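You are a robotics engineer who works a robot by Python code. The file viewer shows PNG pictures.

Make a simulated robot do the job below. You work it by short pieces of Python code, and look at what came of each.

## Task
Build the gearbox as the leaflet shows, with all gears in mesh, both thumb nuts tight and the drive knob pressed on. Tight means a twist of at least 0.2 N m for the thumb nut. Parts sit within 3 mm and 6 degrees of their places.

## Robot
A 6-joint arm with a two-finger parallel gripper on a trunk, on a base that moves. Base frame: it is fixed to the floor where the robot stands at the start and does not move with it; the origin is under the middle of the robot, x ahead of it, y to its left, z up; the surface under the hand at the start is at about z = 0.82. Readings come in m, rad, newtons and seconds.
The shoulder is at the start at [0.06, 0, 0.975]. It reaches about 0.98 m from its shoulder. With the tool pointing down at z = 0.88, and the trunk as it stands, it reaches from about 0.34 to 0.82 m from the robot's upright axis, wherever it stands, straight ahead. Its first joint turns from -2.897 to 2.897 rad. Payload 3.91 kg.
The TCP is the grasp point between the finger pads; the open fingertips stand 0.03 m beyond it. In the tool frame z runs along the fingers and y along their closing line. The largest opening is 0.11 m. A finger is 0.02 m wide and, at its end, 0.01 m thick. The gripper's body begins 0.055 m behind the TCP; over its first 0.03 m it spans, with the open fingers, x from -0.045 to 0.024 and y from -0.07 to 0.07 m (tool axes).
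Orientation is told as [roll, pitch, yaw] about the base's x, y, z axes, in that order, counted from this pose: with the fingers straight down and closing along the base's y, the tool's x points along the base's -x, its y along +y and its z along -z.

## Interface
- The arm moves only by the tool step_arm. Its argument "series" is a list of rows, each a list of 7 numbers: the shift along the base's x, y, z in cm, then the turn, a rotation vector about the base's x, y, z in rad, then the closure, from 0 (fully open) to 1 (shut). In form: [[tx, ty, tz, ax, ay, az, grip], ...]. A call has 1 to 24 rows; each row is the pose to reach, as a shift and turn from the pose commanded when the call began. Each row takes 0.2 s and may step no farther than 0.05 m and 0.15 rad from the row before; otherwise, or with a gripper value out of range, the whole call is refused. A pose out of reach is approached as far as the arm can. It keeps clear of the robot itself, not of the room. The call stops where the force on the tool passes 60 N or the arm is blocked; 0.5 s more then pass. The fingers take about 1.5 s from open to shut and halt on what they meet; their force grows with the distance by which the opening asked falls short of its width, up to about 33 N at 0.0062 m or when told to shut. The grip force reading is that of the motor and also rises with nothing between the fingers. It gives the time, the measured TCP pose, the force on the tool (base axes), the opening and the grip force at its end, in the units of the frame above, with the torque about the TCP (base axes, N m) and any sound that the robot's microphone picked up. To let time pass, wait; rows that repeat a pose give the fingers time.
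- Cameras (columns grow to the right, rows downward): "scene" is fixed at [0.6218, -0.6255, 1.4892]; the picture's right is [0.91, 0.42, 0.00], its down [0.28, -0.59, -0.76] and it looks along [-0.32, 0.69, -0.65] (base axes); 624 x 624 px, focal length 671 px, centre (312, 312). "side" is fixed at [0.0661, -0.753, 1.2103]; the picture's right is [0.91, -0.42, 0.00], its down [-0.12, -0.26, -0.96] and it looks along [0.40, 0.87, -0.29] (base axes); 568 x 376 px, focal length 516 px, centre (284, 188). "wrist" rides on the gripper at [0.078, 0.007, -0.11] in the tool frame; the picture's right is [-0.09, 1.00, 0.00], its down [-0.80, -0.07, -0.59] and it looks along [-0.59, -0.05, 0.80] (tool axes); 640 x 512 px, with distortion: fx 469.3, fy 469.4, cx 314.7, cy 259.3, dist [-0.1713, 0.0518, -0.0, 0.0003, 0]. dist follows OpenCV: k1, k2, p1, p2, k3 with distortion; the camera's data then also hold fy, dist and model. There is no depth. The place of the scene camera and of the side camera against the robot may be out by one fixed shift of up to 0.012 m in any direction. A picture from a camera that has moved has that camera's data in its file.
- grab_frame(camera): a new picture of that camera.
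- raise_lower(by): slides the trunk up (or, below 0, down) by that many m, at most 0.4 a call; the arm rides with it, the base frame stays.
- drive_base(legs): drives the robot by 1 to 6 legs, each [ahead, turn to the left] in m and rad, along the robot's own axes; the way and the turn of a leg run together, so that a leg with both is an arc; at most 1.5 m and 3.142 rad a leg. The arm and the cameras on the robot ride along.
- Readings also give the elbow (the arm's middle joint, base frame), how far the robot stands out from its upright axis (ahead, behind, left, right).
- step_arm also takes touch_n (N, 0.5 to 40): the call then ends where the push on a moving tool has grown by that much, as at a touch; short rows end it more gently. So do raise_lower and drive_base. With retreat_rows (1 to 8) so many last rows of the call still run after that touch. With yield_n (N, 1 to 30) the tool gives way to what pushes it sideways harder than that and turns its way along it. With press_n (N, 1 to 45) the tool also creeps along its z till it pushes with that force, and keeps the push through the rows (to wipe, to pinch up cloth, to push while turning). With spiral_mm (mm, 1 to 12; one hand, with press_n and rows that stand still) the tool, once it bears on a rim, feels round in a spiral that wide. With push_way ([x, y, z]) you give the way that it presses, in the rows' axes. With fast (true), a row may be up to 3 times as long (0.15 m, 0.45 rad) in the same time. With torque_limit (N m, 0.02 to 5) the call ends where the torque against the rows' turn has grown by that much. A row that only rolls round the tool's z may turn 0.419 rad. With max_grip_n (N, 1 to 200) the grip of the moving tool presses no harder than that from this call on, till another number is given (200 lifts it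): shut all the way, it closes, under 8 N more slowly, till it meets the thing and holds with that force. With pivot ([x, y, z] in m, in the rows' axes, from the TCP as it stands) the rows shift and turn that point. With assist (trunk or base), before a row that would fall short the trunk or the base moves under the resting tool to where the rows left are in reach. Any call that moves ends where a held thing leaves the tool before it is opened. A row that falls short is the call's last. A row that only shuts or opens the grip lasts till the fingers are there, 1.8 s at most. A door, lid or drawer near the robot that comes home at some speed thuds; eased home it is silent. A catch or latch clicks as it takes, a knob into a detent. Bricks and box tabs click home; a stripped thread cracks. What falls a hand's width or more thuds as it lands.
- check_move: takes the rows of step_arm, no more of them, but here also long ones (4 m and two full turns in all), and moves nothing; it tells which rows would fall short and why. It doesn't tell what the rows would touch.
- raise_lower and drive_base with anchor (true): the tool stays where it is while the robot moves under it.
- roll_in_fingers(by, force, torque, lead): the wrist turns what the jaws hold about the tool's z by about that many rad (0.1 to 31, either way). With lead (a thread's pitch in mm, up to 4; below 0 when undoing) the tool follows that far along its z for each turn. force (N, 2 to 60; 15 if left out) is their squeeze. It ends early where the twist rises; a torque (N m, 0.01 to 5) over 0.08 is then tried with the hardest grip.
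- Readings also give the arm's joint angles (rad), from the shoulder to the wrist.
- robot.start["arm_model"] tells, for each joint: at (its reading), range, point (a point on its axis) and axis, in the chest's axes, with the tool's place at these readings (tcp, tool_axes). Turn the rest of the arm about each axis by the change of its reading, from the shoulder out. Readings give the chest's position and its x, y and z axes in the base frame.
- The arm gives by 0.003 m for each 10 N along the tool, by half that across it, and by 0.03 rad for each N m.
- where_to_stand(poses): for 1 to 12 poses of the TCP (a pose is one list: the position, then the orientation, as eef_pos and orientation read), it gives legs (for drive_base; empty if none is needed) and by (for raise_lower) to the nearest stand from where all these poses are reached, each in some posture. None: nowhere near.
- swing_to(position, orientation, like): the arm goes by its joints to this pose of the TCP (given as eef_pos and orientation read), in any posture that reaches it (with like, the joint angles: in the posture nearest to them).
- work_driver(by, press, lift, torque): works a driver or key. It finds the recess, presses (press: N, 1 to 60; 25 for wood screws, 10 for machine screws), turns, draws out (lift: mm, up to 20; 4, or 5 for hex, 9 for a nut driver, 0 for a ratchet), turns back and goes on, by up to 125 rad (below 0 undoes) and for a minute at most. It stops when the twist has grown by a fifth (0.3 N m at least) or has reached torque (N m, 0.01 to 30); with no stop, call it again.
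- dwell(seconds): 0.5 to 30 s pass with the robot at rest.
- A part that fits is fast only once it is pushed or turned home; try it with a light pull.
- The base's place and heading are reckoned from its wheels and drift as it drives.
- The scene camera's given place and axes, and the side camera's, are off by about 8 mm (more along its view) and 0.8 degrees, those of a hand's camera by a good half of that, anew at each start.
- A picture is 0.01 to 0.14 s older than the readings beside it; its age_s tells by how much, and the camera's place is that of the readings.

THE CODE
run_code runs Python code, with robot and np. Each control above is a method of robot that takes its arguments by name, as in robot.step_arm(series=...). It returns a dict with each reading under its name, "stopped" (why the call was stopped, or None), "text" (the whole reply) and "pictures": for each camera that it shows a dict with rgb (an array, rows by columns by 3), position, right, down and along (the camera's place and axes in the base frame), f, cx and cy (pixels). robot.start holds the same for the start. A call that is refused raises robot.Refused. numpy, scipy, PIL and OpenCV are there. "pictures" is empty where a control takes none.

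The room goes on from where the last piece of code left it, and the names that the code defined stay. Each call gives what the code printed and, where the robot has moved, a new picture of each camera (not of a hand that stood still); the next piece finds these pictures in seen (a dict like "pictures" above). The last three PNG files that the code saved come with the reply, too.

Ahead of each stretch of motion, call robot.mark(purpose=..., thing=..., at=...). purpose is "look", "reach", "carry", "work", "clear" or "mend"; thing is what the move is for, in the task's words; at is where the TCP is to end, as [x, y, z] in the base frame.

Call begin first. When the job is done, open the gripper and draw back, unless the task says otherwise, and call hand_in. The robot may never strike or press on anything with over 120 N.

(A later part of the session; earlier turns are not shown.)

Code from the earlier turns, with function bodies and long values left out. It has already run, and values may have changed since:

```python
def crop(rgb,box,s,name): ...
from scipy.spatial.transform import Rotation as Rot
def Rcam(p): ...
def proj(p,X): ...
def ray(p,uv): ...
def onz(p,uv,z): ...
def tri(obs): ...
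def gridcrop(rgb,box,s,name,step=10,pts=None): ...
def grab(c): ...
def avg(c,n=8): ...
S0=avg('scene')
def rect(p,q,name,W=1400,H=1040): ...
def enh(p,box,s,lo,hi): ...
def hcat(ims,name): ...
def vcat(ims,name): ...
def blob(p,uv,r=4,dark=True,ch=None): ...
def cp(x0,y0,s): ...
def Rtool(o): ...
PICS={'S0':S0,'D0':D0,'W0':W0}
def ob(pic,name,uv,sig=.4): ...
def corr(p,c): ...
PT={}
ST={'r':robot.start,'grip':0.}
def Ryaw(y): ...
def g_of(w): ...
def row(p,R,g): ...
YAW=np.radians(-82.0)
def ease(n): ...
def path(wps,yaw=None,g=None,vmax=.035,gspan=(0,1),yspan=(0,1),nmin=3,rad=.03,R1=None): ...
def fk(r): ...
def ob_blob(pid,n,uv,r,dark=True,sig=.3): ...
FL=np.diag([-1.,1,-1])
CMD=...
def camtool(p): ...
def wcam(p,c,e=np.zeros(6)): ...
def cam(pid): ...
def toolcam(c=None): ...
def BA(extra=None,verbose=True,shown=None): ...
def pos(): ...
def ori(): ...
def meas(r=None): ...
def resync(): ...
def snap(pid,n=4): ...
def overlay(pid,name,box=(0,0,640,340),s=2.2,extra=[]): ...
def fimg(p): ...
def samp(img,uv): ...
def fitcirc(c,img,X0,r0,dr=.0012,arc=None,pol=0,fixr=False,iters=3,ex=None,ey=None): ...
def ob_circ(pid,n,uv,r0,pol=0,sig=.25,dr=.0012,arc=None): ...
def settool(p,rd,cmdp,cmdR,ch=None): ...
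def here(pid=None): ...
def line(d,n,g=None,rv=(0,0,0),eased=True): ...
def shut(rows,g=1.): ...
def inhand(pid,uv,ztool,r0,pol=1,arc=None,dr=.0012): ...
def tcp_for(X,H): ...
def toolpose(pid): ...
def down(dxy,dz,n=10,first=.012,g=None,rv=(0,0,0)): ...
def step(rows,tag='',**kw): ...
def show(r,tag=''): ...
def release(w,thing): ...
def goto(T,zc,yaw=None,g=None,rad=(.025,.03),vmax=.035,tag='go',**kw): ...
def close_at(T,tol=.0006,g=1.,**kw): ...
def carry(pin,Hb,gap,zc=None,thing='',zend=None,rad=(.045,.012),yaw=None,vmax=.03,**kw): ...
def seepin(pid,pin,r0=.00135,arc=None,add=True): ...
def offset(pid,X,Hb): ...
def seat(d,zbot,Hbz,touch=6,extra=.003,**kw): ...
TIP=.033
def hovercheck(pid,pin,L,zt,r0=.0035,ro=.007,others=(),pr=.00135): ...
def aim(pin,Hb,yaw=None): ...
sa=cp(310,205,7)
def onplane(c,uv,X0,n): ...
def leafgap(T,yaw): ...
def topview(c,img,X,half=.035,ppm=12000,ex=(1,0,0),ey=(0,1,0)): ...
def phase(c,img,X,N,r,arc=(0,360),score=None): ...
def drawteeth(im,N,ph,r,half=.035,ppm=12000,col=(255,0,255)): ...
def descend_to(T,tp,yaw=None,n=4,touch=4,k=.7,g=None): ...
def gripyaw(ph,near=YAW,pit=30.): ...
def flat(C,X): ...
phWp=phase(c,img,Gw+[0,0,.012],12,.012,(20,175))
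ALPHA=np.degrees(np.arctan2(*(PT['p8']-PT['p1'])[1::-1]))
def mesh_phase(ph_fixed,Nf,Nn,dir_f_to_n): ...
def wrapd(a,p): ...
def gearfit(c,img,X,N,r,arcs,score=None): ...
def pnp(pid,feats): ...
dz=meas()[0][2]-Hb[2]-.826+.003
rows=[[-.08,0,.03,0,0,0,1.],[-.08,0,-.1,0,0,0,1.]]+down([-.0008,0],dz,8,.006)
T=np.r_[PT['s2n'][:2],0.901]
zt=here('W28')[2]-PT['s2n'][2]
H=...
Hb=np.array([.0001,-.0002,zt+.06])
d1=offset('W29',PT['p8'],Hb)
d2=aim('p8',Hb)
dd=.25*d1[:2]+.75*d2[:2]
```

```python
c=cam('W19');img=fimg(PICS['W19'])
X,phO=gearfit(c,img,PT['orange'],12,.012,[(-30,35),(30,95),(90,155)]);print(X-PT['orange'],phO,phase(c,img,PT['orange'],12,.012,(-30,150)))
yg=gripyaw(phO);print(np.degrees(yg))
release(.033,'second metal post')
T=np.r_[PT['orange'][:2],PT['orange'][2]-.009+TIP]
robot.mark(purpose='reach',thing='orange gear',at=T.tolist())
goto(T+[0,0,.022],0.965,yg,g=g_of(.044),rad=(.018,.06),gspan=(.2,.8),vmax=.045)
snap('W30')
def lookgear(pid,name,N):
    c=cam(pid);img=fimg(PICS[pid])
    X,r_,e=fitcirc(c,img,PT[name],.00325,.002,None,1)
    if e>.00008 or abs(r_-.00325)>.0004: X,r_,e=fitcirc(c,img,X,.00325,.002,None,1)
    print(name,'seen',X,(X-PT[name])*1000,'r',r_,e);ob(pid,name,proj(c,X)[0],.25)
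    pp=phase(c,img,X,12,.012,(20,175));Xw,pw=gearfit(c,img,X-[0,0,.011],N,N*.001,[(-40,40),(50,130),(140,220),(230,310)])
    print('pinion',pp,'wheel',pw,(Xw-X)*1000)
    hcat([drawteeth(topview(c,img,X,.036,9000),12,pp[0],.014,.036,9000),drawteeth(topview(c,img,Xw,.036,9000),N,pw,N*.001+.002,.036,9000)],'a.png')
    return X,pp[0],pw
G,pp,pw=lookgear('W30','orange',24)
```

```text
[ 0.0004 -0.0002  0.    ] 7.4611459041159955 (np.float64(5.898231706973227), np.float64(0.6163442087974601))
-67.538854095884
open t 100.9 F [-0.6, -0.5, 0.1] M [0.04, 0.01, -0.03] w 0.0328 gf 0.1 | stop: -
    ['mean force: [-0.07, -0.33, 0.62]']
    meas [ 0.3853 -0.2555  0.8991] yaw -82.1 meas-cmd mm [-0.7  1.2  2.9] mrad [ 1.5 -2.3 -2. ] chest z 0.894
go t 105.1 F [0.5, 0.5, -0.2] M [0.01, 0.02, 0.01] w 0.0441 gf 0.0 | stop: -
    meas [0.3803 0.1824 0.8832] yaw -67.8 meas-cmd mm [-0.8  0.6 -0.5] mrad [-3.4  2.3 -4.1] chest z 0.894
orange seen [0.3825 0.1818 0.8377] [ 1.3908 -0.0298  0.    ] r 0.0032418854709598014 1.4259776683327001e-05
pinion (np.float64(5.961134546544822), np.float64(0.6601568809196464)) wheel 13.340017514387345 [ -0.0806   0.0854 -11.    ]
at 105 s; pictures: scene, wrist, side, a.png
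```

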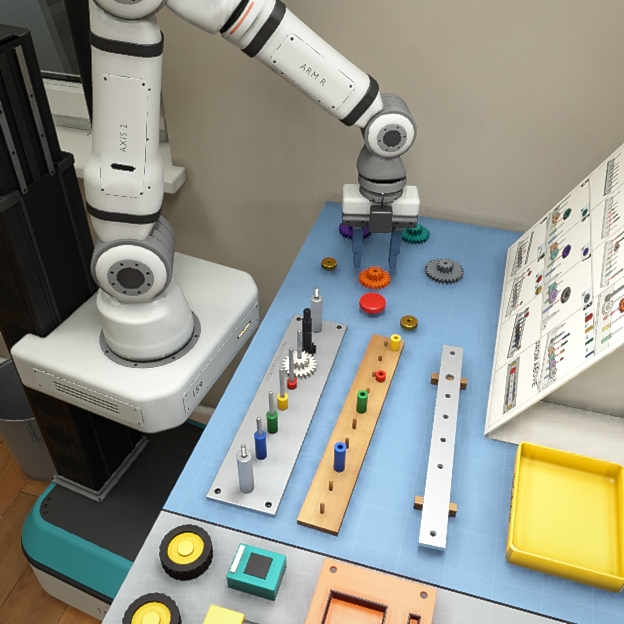

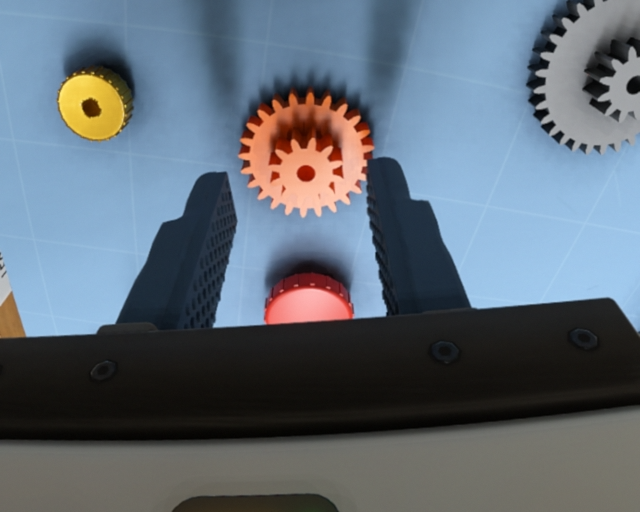

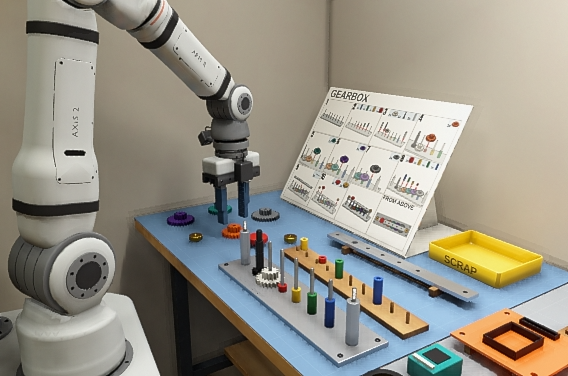

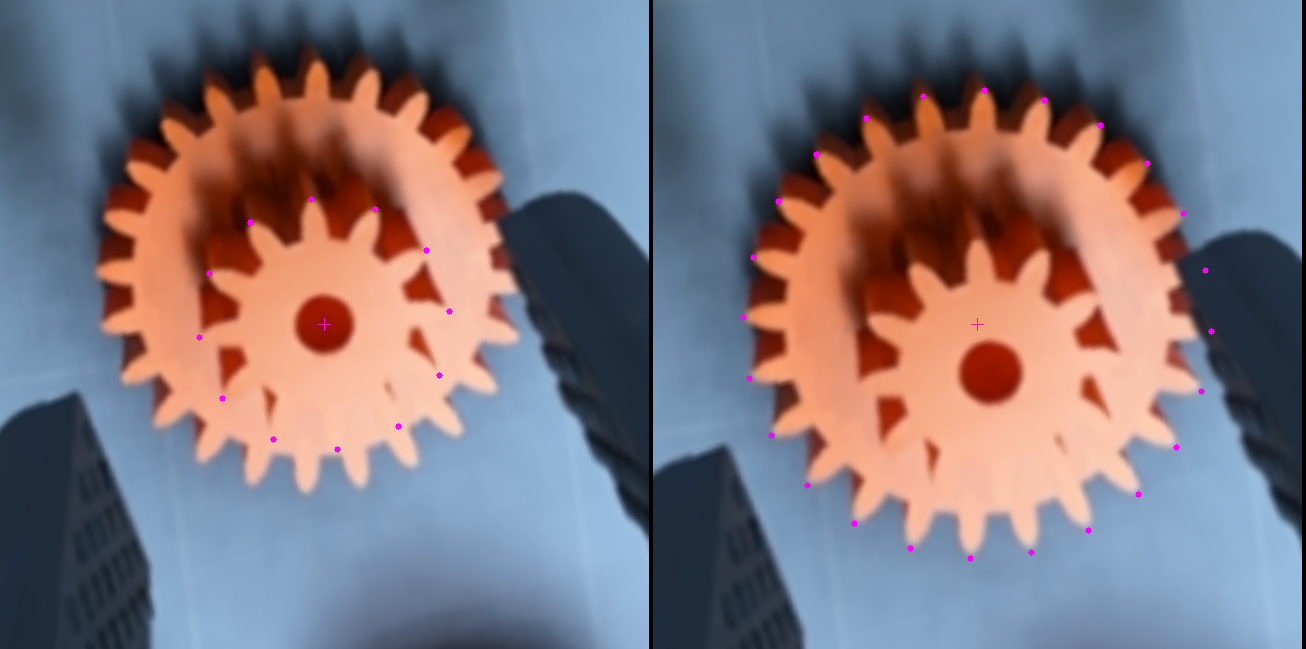

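```python
ob_circ('W30','nutA',(90.5,108),.0032,1,sig=.4);ob('S0','nutA',sa(133,397),.5)
def gripgear(pid,pid2,G,pp,N,near=YAW):
    yg=gripyaw(pp,ST['yaw'])
    r=descend_to(np.r_[G[:2],G[2]-.0088+TIP],here(pid),yg,k=.55)
    if r['stopped']: return None
    step([[0,0,0,0,0,0,1.]],'shut')
    snap(pid2);zt=here(pid2)[2]-G[2];H=inhand(pid2,None,zt,.00325,dr=.003)
    return H
def wheel_in_hand(pid,H,N):
    tc=toolcam();img=fimg(PICS[pid]);X=H+[0,0,.011]
    ph=phase(tc,img,X,N,N*.001,(-45,45));pq=phase(tc,img,H,12,.012,(-60,60));print('in hand wheel',ph,'pinion',pq)
    return ph[0],drawteeth(topview(tc,img,X,.036,9000),N,ph[0],N*.001+.002,.036,9000)
H=gripgear('W30','W31',G,pp,24);zt=H[2]
phT,im=wheel_in_hand('W31',H,24);hcat([im],'a.png')
def placeyaw(phT,N,need,near=YAW):
    pit=360/N;n=np.degrees(near);return np.radians(n+wrapd(need+phT-180-n,pit))
print('world phase now',(np.degrees(ST['yaw'])+180-phT)%15,'was',pw)
```

```text
W30 nutA uv [ 91.1 107.9] r 3.54 err 0.14
down t 106.5 F [-0.3, -0.1, 0.5] M [-0.03, 0.02, 0.0] w 0.0441 gf 0.0 | stop: -
    meas [0.3817 0.1826 0.8615] yaw -68.9 meas-cmd mm [-0.5  1.  -0.8] mrad [ 0.8 -4.3  2.5] chest z 0.894
shut t 107.2 F [0.4, 0.1, 0.1] M [-0.02, -0.03, 0.0] w 0.0256 gf 33.9 | stop: -
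    ['mean force: [0.05, 0.12, -0.52]']
    meas [0.3818 0.1826 0.8614] yaw -68.8 meas-cmd mm [-0.4  1.  -0.9] mrad [ 0.8 -4.3  3.9] chest z 0.894
inhand [-0.35 -0.17 23.71] r 3.24 err 0.02
in hand wheel (np.float64(7.388588324716504), np.float64(0.6004246980364872)) pinion (np.float64(15.147953184103102), np.float64(0.6610674289117635))
world phase now 13.572546221828318 was 13.340017514387345
at 107 s; pictures: scene, wrist, side, a.png
```

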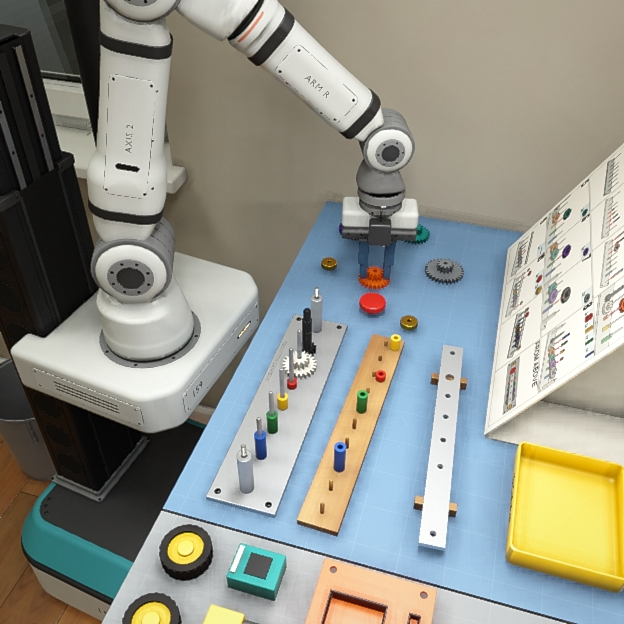

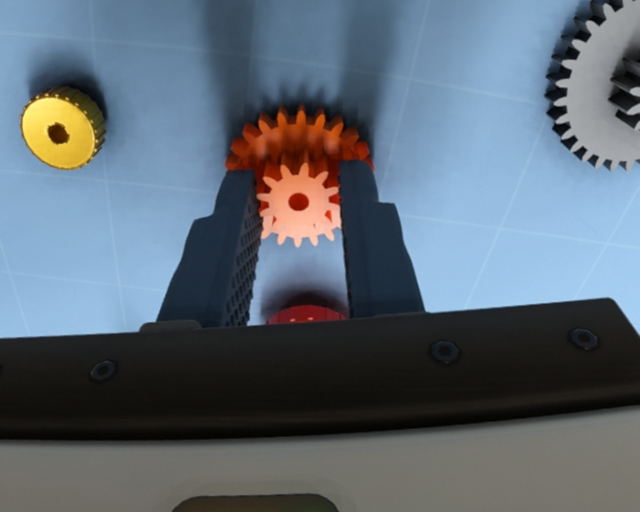

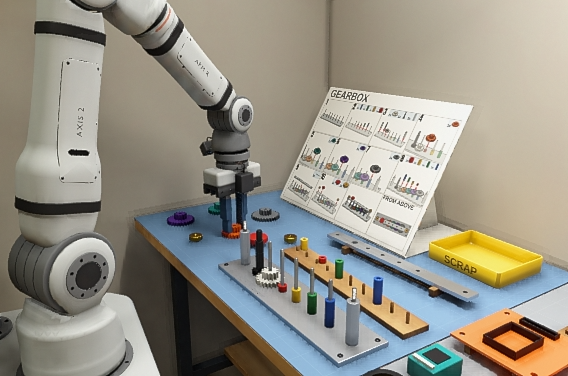

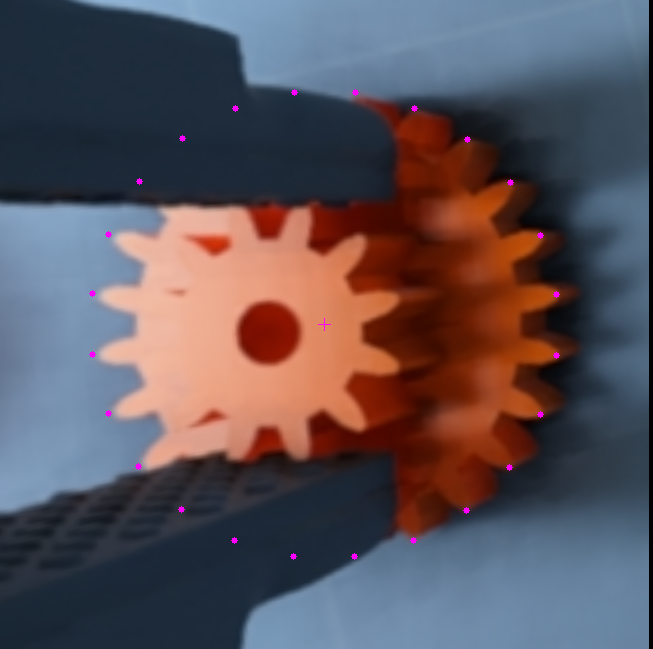

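```python
need=mesh_phase(phWp[0],12,24,ALPHA);yp=placeyaw(phT,24,need);print(need,np.degrees(yp))
GH=.019
Hb=H+[0,0,GH]
carry('p4',Hb,.016,zc=.974,thing='orange gear',zend=.836+Hb[2],yaw=yp,yspan=(.2,.9),rad=(.06,.016),vmax=.04)
snap('W32');H=inhand('W32',None,zt,.00325,dr=.002);Hb=H+[0,0,GH]
overlay('W32','a.png',(160,0,440,330),3.6)
```

```text
6.709322357034168 -75.90208931824934
carry t 110.3 F [0.2, 0.8, 0.3] M [-0.01, 0.0, 0.0] w 0.0256 gf 33.2 | stop: -
    meas [ 0.3637 -0.0875  0.9533] yaw -75.9 meas-cmd mm [ 0.3  1.9 -1.2] mrad [ 0.1 -1.   0. ] chest z 0.894
inhand [-0.38 -0.16 23.71] r 3.23 err 0.02
at 110 s; pictures: scene, wrist, side, a.png
```

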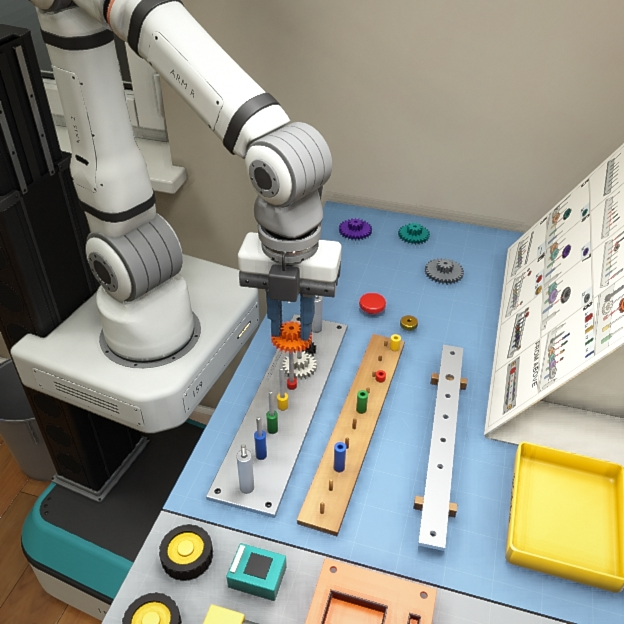

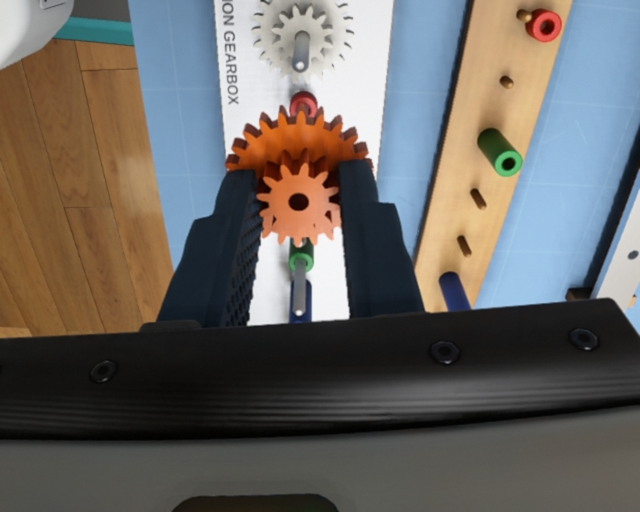

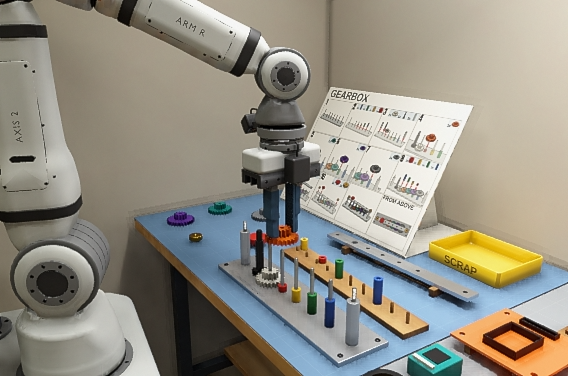

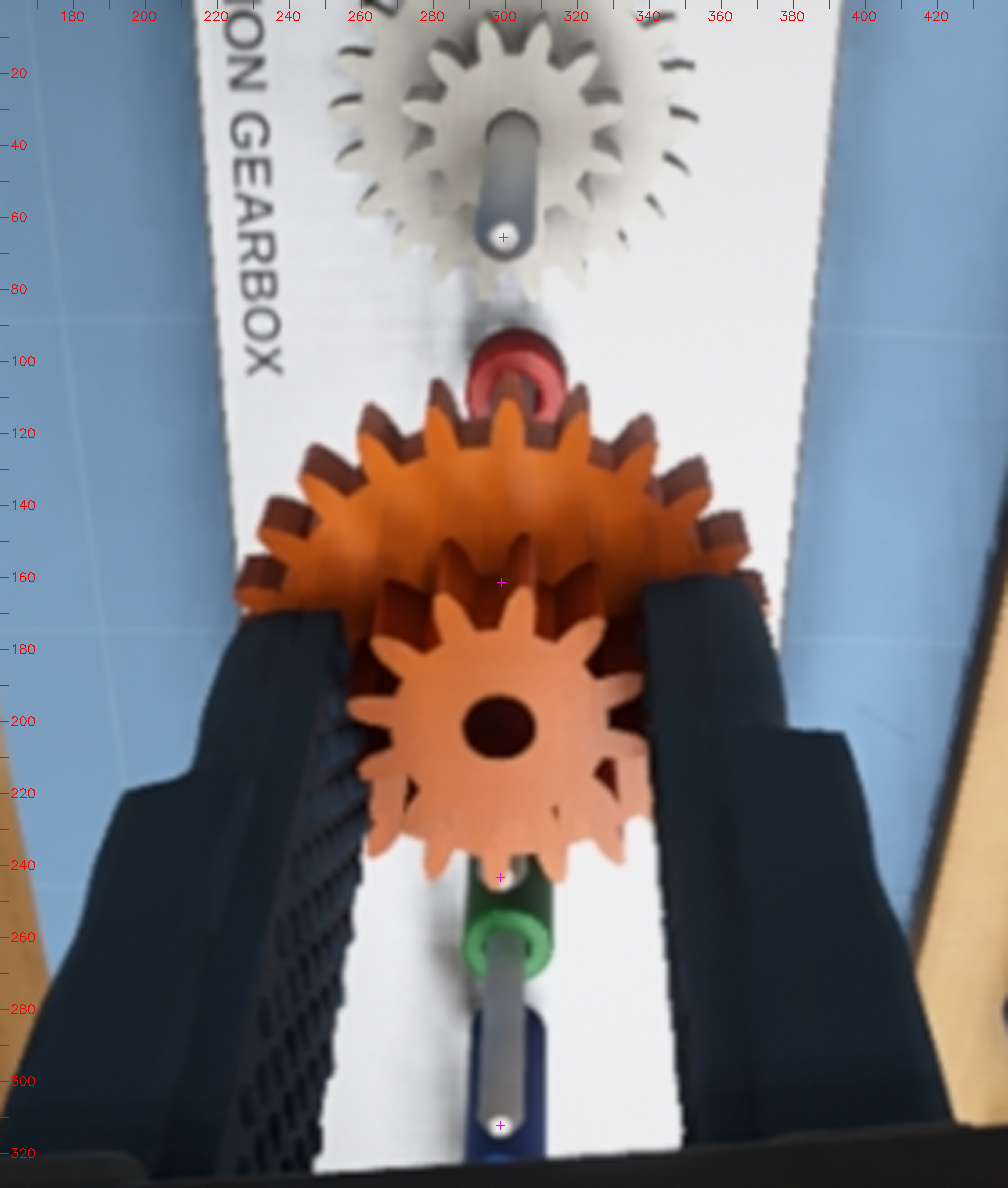

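```python
def meshcheck(pid,prevpin,ztop,N,phT,score=None):
    c=cam(pid);img=fimg(PICS[pid]);X=np.r_[PT[prevpin][:2],ztop]
    Xf,ph=gearfit(c,img,X,12,.012,[(-50,10),(0,60),(60,130),(130,195),(185,245)],score)
    need=mesh_phase(ph,12,N,ALPHA);tp,tR=toolpose(pid);yaw_now=Rot.from_matrix(tR@FL).as_euler('xyz')[2]
    yp=placeyaw(phT,N,need,yaw_now);print('prev pinion',round(ph,1),'centre off',((Xf-X)*1000).round(2),'yaw fix deg',np.degrees(yp-yaw_now).round(2))
    hcat([drawteeth(topview(c,img,Xf,.03,9000),12,ph,.014,.03,9000)],'b.png')
    return yp-yaw_now
def seatgear(pid,pin,Hb,zbot,dyaw,k=.3,touch=7):
    y=ST['yaw']+(dyaw if abs(dyaw)>.008 else 0)
    d1=offset(pid,PT[pin],Hb);d2=aim(pin,Hb,y);dd=k*d1[:2]+(1-k)*d2[:2]
    dz=meas()[0][2]-Hb[2]-zbot+.002;rv=(0,0,y-ST['yaw']);ST['yaw']=y
    step(down(-dd,dz,int(max(3,min(14,dz/.008))),first=.008,rv=rv),'down',touch_n=touch)
    e=(meas()[0][2]-Hb[2]-zbot)*1000;print('bottom above seat mm',round(e,1));return e
pnp('W32',[('p3',.00135,-1),('p6',.00135,-1),('r1n',.0034,1),('g1n',.0034,1)])
dy=meshcheck('W32','p3',.845,24,phT)
if abs(dy)<.06: seatgear('W32','p4',Hb,.836,dy)
```

```text
W32 pnp [-0.08 -0.2  -0.29 -0.48 -0.47 -0.29] res [[-0.2, -0.2], [0.3, -0.2], [-0.1, 0.1], [0.0, 0.4]]
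prev pinion 22.7 centre off [ 0.11 -0.79  0.  ] yaw fix deg 1.02
part-pin mm [ 0.3   1.39 14.39]
cmd-want mm [0.08 0.09]
down t 113.7 F [3.5, 1.4, 4.8] M [0.01, -0.16, 0.0] w 0.0256 gf 32.6 | stop: -
    meas [ 0.3633 -0.0897  0.8787] yaw -74.8 meas-cmd mm [-0.   0.2  0.8] mrad [ 2.9 -3.9  0.8] chest z 0.8941
bottom above seat mm 0.0
at 114 s; pictures: scene, wrist, side, b.png
```

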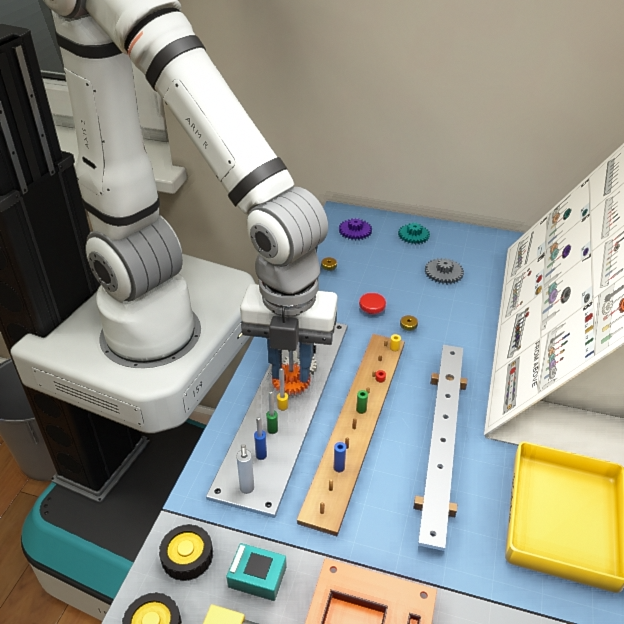

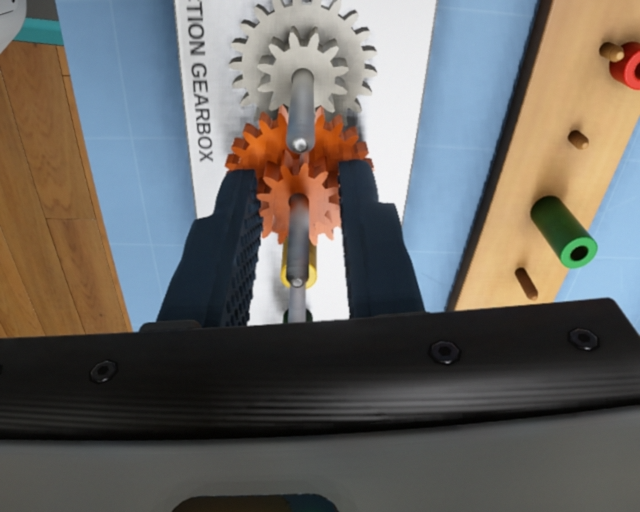

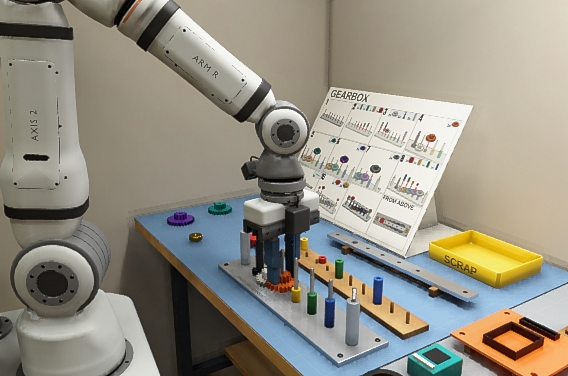

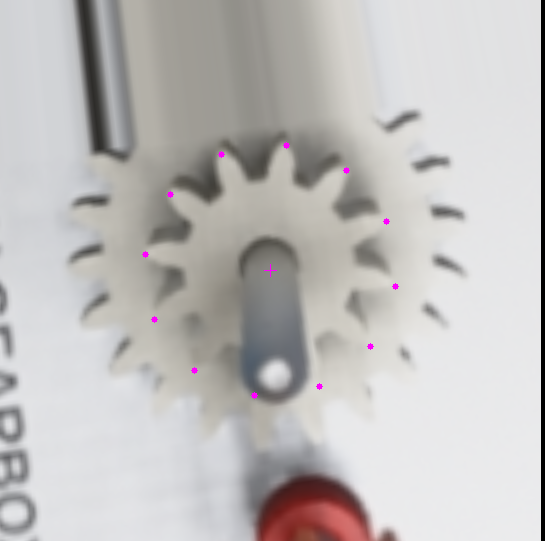

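```python
release(.040,'orange gear')
snap('W33');c=cam('W33');img=fimg(PICS['W33'])
Xf,phPrev=gearfit(c,img,np.r_[PT['p4'][:2],.855],12,.012,[(-40,30),(20,80),(115,175),(165,230)]);print(Xf-PT['p4'],phPrev,'expected',(np.degrees(ST['yaw'])+180-15.15)%30)
S6=avg('scene');D6=avg('side')
gridcrop(S0['rgb'],(120,340,260,460),7,'a.png',10)
hcat([enh(D6,(0,0,340,376),2.5,20,200)],'b.png')
hcat([enh(S6,(150,0,624,330),2.5,60,200)],'c.png')
cS=cam('S0')
for uv in[(327,202),(420,215),(515,231)]: print('table edge',onz(cS,uv,.8185))
```

```text
open t 114.6 F [0.2, -0.5, -0.4] M [0.03, 0.0, 0.01] w 0.0407 gf 0.0 | stop: -
    ['mean force: [0.57, 0.42, 0.85]']
    meas [ 0.363  -0.0894  0.8782] yaw -74.9 meas-cmd mm [-0.3  0.4  0.3] mrad [ 2.4 -4.   0.1] chest z 0.894
[ 0.     -0.0003 -0.0408] 0.6697431240432365 expected 29.96420756589451
table edge [0.2191 0.3678 0.8185]
table edge [0.3918 0.3985 0.8185]
table edge [0.5614 0.4196 0.8185]
at 115 s; pictures: scene, wrist, side, a.png, b.png, c.png
```

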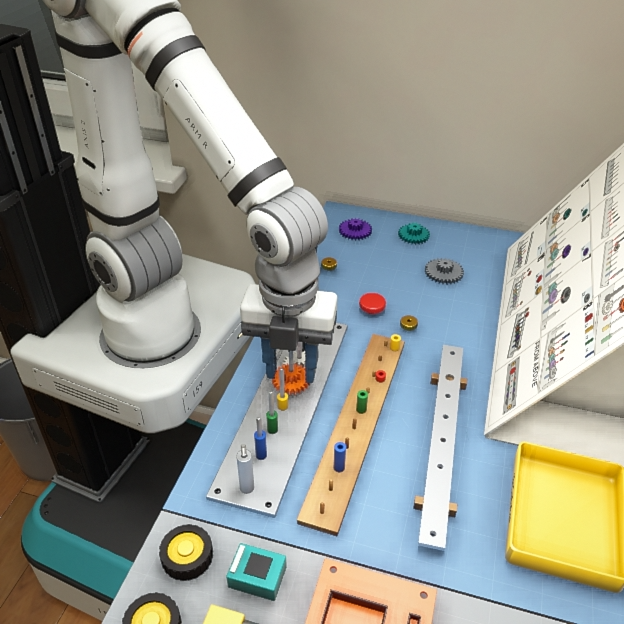

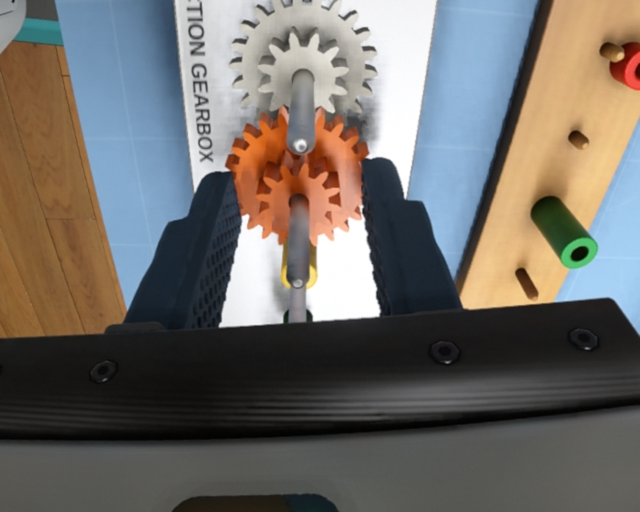

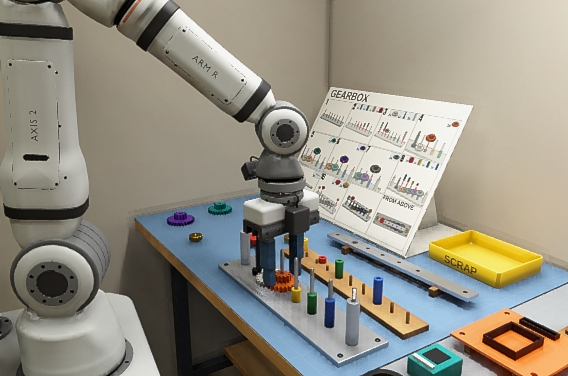

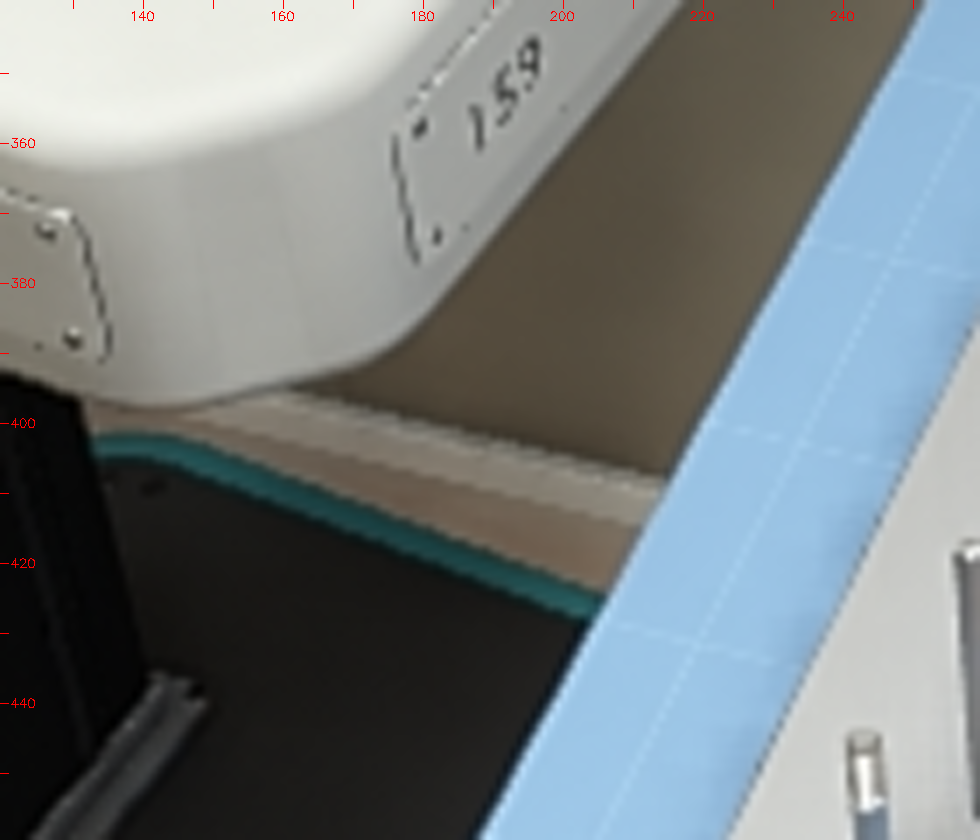

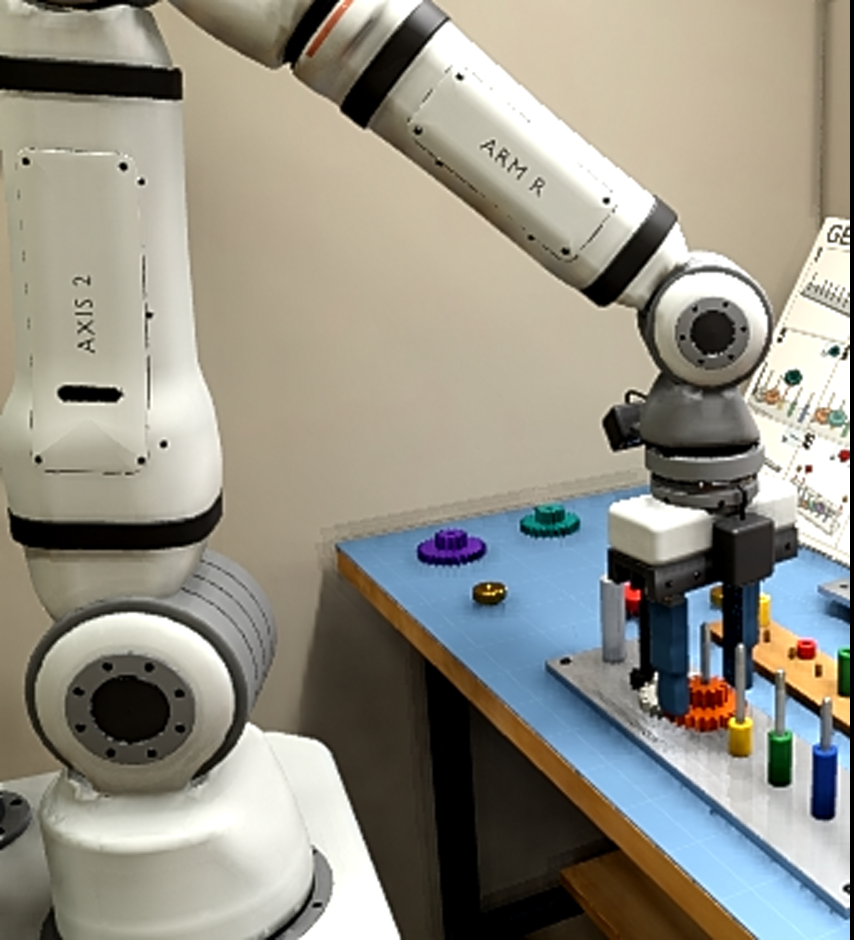

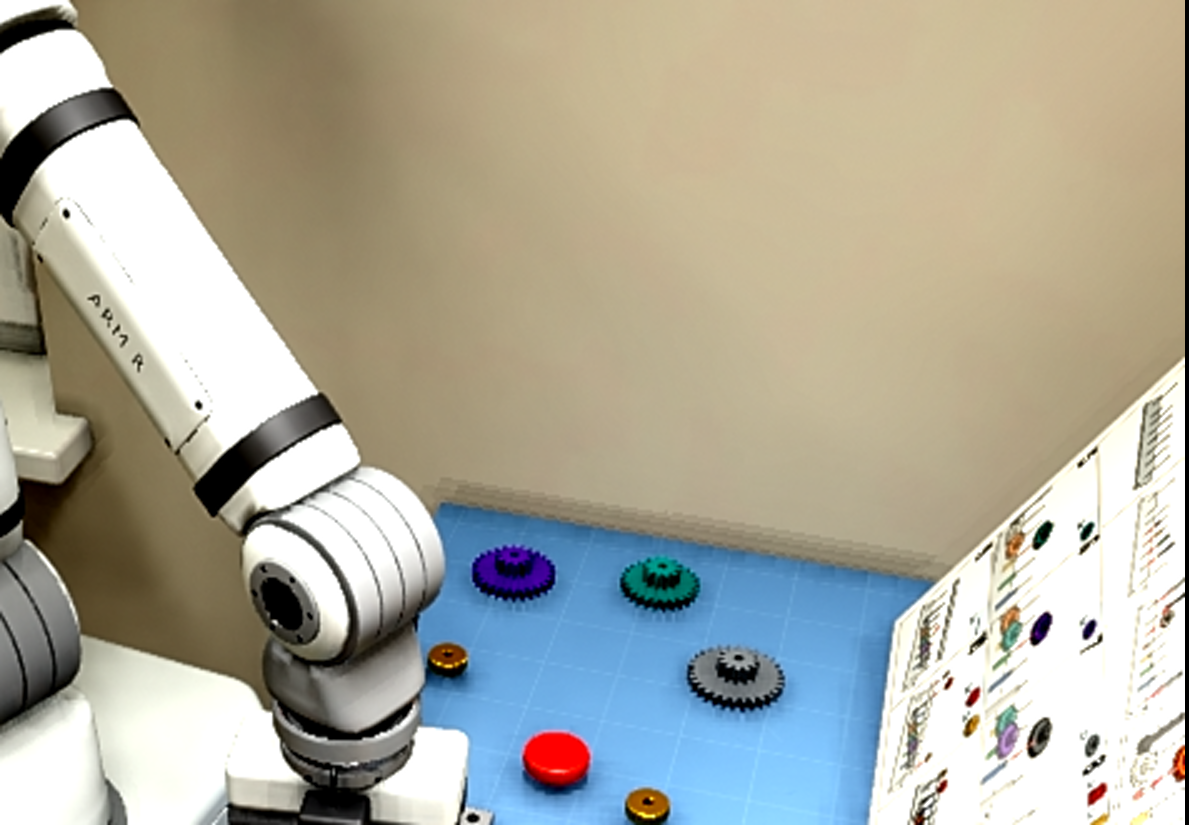

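```python
nW=np.array([-np.sin(np.radians(7.8)),np.cos(np.radians(7.8))])
print('table edge',onz(cS,(327,202),.8185)[:2]@nW,onz(cS,(515,231),.8185)[:2]@nW,'teal',PT['teal'][:2]@nW,'purple',PT['purple'][:2]@nW,'grey',PT['grey'][:2]@nW)
for z in(0,.04,.06,.08,.1,.12):
    print(z,[ (onz(cS,uv,z)[:2]@nW).round(3) for uv in[(170,397),(214,407.5),(170,404),(210,414.5),(206,424)]])
# room corner seen by the side camera, window sill by the scene camera
for z in(.85,.9,.95): print('sill',z,onz(cS,(187,170),z)[:2]@nW,onz(cS,(174,185),z)[:2]@nW)
cD=cam('D0');d=ray(cD,(329,40));o=cD['position']
for w in(.34,.38,.42,.46,.5):
    t=(w-o[:2]@nW)/(d[:2]@nW);X=o+d*t;print('corner if wall at',w,X,X[:2]@np.array([nW[1],-nW[0]]))
print('table back edge', [onz(cD,uv,.8185)[:2]@np.array([nW[1],-nW[0]]) for uv in[(545,262),(567,270)]])
for k in('W15','W19','W30'): pass
hcat([enh(S0,(130,375,225,435),12,40,170)],'a.png')
```

```text
table edge 0.33463840011596047 0.3395259276602671 teal 0.27393204268590265 purple 0.25740755022763184 grey 0.1796446585838366
0 [np.float64(0.441), np.float64(0.441), np.float64(0.416), np.float64(0.413), np.float64(0.378)]
0.04 [np.float64(0.41), np.float64(0.41), np.float64(0.386), np.float64(0.383), np.float64(0.348)]
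0.06 [np.float64(0.394), np.float64(0.394), np.float64(0.371), np.float64(0.368), np.float64(0.333)]
0.08 [np.float64(0.379), np.float64(0.379), np.float64(0.355), np.float64(0.352), np.float64(0.319)]
0.1 [np.float64(0.363), np.float64(0.363), np.float64(0.34), np.float64(0.337), np.float64(0.304)]
0.12 [np.float64(0.348), np.float64(0.347), np.float64(0.325), np.float64(0.322), np.float64(0.289)]
sill 0.85 0.31742792642405876 0.25867213960429825
sill 0.9 0.2362225740155801 0.18205796835285104
sill 0.95 0.15501722160710163 0.10544379710140393
corner if wall at 0.34 [0.7426 0.4449 1.1906] 0.7960845065047193
corner if wall at 0.38 [0.7676 0.4887 1.19  ] 0.8268117825679194
corner if wall at 0.42 [0.7926 0.5325 1.1893] 0.8575390586311198
corner if wall at 0.46 [0.8176 0.5763 1.1886] 0.88826633469432
corner if wall at 0.5 [0.8426 0.6201 1.188 ] 0.91899361075752
table back edge [np.float64(0.8032397241967322), np.float64(0.8043075194314417)]
at 115 s; pictures: a.png
```

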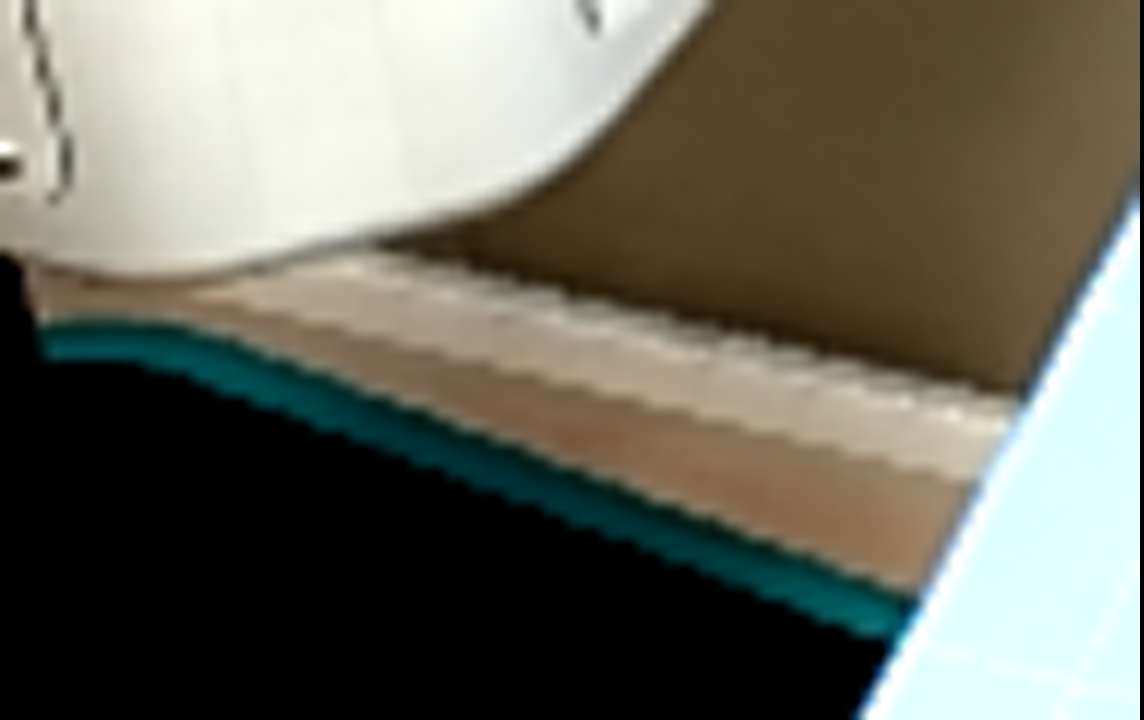

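```python
def path2(wps,yaw,n,i0,i1,g=None,gspan=(.2,.8),rad=(.018,.05)):
    """like path, with n rows; the turn runs evenly from row i0 to row i1"""
    y0=ori()[2];dy=yaw-y0
    rows=path(wps,R1=CMD['R'],g=g,gspan=gspan,rad=list(rad),nmin=n,vmax=1)
    w=np.array([0 if(i<i0 or i>i1) else(.6 if i in(i0,i1) else 1) for i in range(1,n+1)]);f=np.cumsum(w)/w.sum()
    for q,k in zip(rows,f): q[3:6]=[0,0,dy*k]
    a=np.diff(np.array([[0]*7]+rows),axis=0);print('max step',np.linalg.norm(a[:,:3],axis=1).max(),np.abs(a[:,5]).max())
    ST['yaw']=yaw;return rows
PT['teal'][2]=PT['purple'][2]=PT['grey'][2]=.8377
for n,a in[('teal',(735,149)),('purple',(320,118)),('grey',(949,407))]: PT[n]=onz(cam('S0'),sa(*a),.8375);print(n,PT[n])
T=np.r_[PT['teal'][:2],.8617];p=pos()
rows=path2([[p[0],p[1],.965],[T[0],T[1],.965],T+[0,0,.024]],np.radians(68),24,5,22,g=g_of(.044))
for q in rows: print((p+np.array(q[:3])/100).round(3),round(np.degrees(ori()[2]+q[5])),end=' | ')
print(robot.check_move(series=[[float(v) for v in q] for q in rows])['text'])
```

```text
teal [0.4004 0.3318 0.8375]
purple [0.3013 0.3012 0.8375]
grey [0.4784 0.2495 0.8375]
max step 3.1081319796469935 0.14498997280792736
[ 0.363 -0.09   0.888] -75 | [ 0.363 -0.09   0.902] -75 | [ 0.363 -0.09   0.918] -75 | [ 0.363 -0.09   0.938] -75 | [ 0.364 -0.086  0.959] -70 | [ 0.366 -0.064  0.965] -62 | [ 0.368 -0.037  0.965] -53 | [ 0.37  -0.01   0.965] -45 | [0.373 0.019 0.965] -37 | [0.376 0.049 0.965] -28 | [0.378 0.08  0.965] -20 | [0.381 0.111 0.965] -12 | [0.384 0.142 0.965] -3 | [0.386 0.173 0.965] 5 | [0.389 0.203 0.965] 13 | [0.392 0.232 0.965] 21 | [0.394 0.26  0.965] 30 | [0.396 0.286 0.965] 38 | [0.398 0.309 0.959] 46 | [0.4   0.325 0.945] 55 | [0.4   0.331 0.926] 63 | [0.4   0.332 0.909] 68 | [0.4   0.332 0.896] 68 |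 [0.4   0.332 0.886] 68 | every row is in reach
at 115 s; pictures: scene, wrist, side
```

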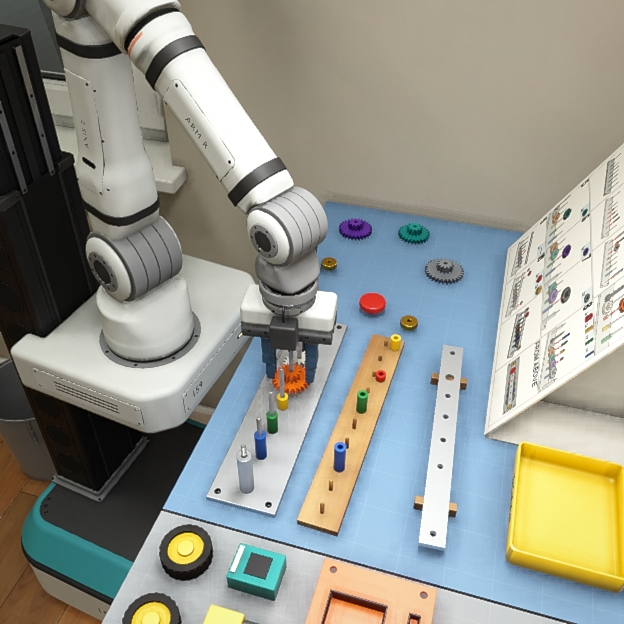

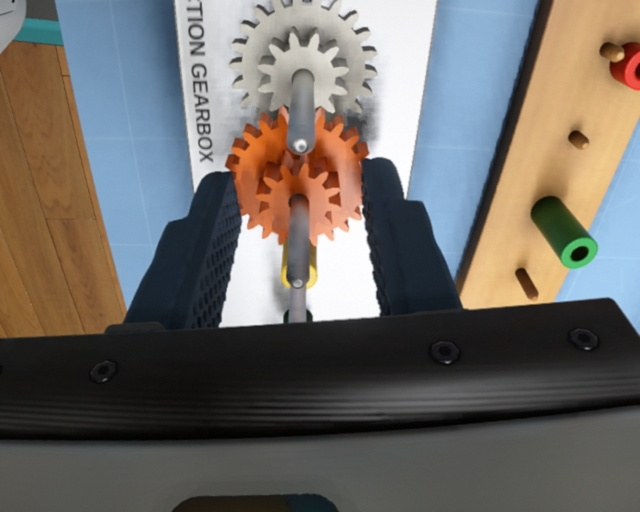

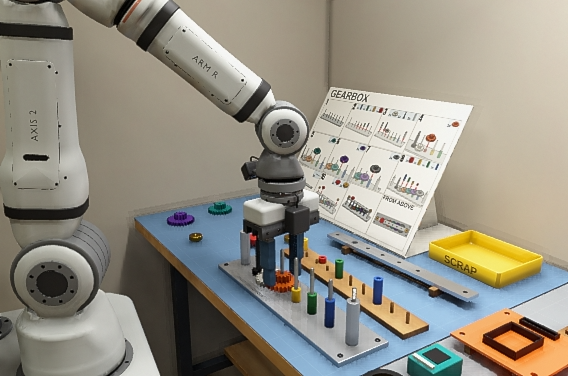

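```python
robot.mark(purpose='reach',thing='teal gear',at=T.tolist())
step(rows,'go');snap('W34')
def lookgear(pid,name,N):
    c=cam(pid);img=fimg(PICS[pid]);a0=np.degrees(ST['yaw'])+180
    X=onz(c,blob(PICS[pid],proj(c,PT[name])[0],13),PT[name][2])
    X,r_,e=fitcirc(c,img,X,.00325,.0015,None,1)
    if e>.00008 or abs(r_-.00325)>.0004: X,r_,e=fitcirc(c,img,X,.00325,.002,None,1)
    print(name,'seen',X,(X-PT[name])*1000,'r',r_,e);ob(pid,name,proj(c,X)[0],.25)
    pp=phase(c,img,X,12,.012,(a0-80,a0+80));Xw,pw=gearfit(c,img,X-[0,0,.011],N,N*.001,[(-40,40),(50,130),(140,220),(230,310)])
    print('pinion',pp,'wheel',pw,(Xw-X)*1000)
    hcat([drawteeth(topview(c,img*1.3,X,.036,9000),12,pp[0],.014,.036,9000),drawteeth(topview(c,img*1.3,Xw,.036,9000),N,pw,N*.001+.002,.036,9000)],'a.png')
    return X,pp[0],pw
G,pp,pw=lookgear('W34','teal',26)
```

```text
go t 119.9 F [-0.1, 0.1, 0.7] M [-0.01, 0.0, 0.0] w 0.0433 gf 0.0 | stop: -
    meas [0.3993 0.331  0.8859] yaw 67.9 meas-cmd mm [-1.1 -0.7  0.2] mrad [-0.9  2.9 -1. ] chest z 0.894
teal seen [0.4015 0.3338 0.8375] [1.1326 2.019  0.    ] r 0.0032557223061073105 1.7971980858098608e-05
pinion (np.float64(3.9077032390525566), np.float64(0.649626450298964)) wheel 4.373789101819241 [ -0.0389   0.4896 -11.    ]
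at 120 s; pictures: scene, wrist, side, a.png
```

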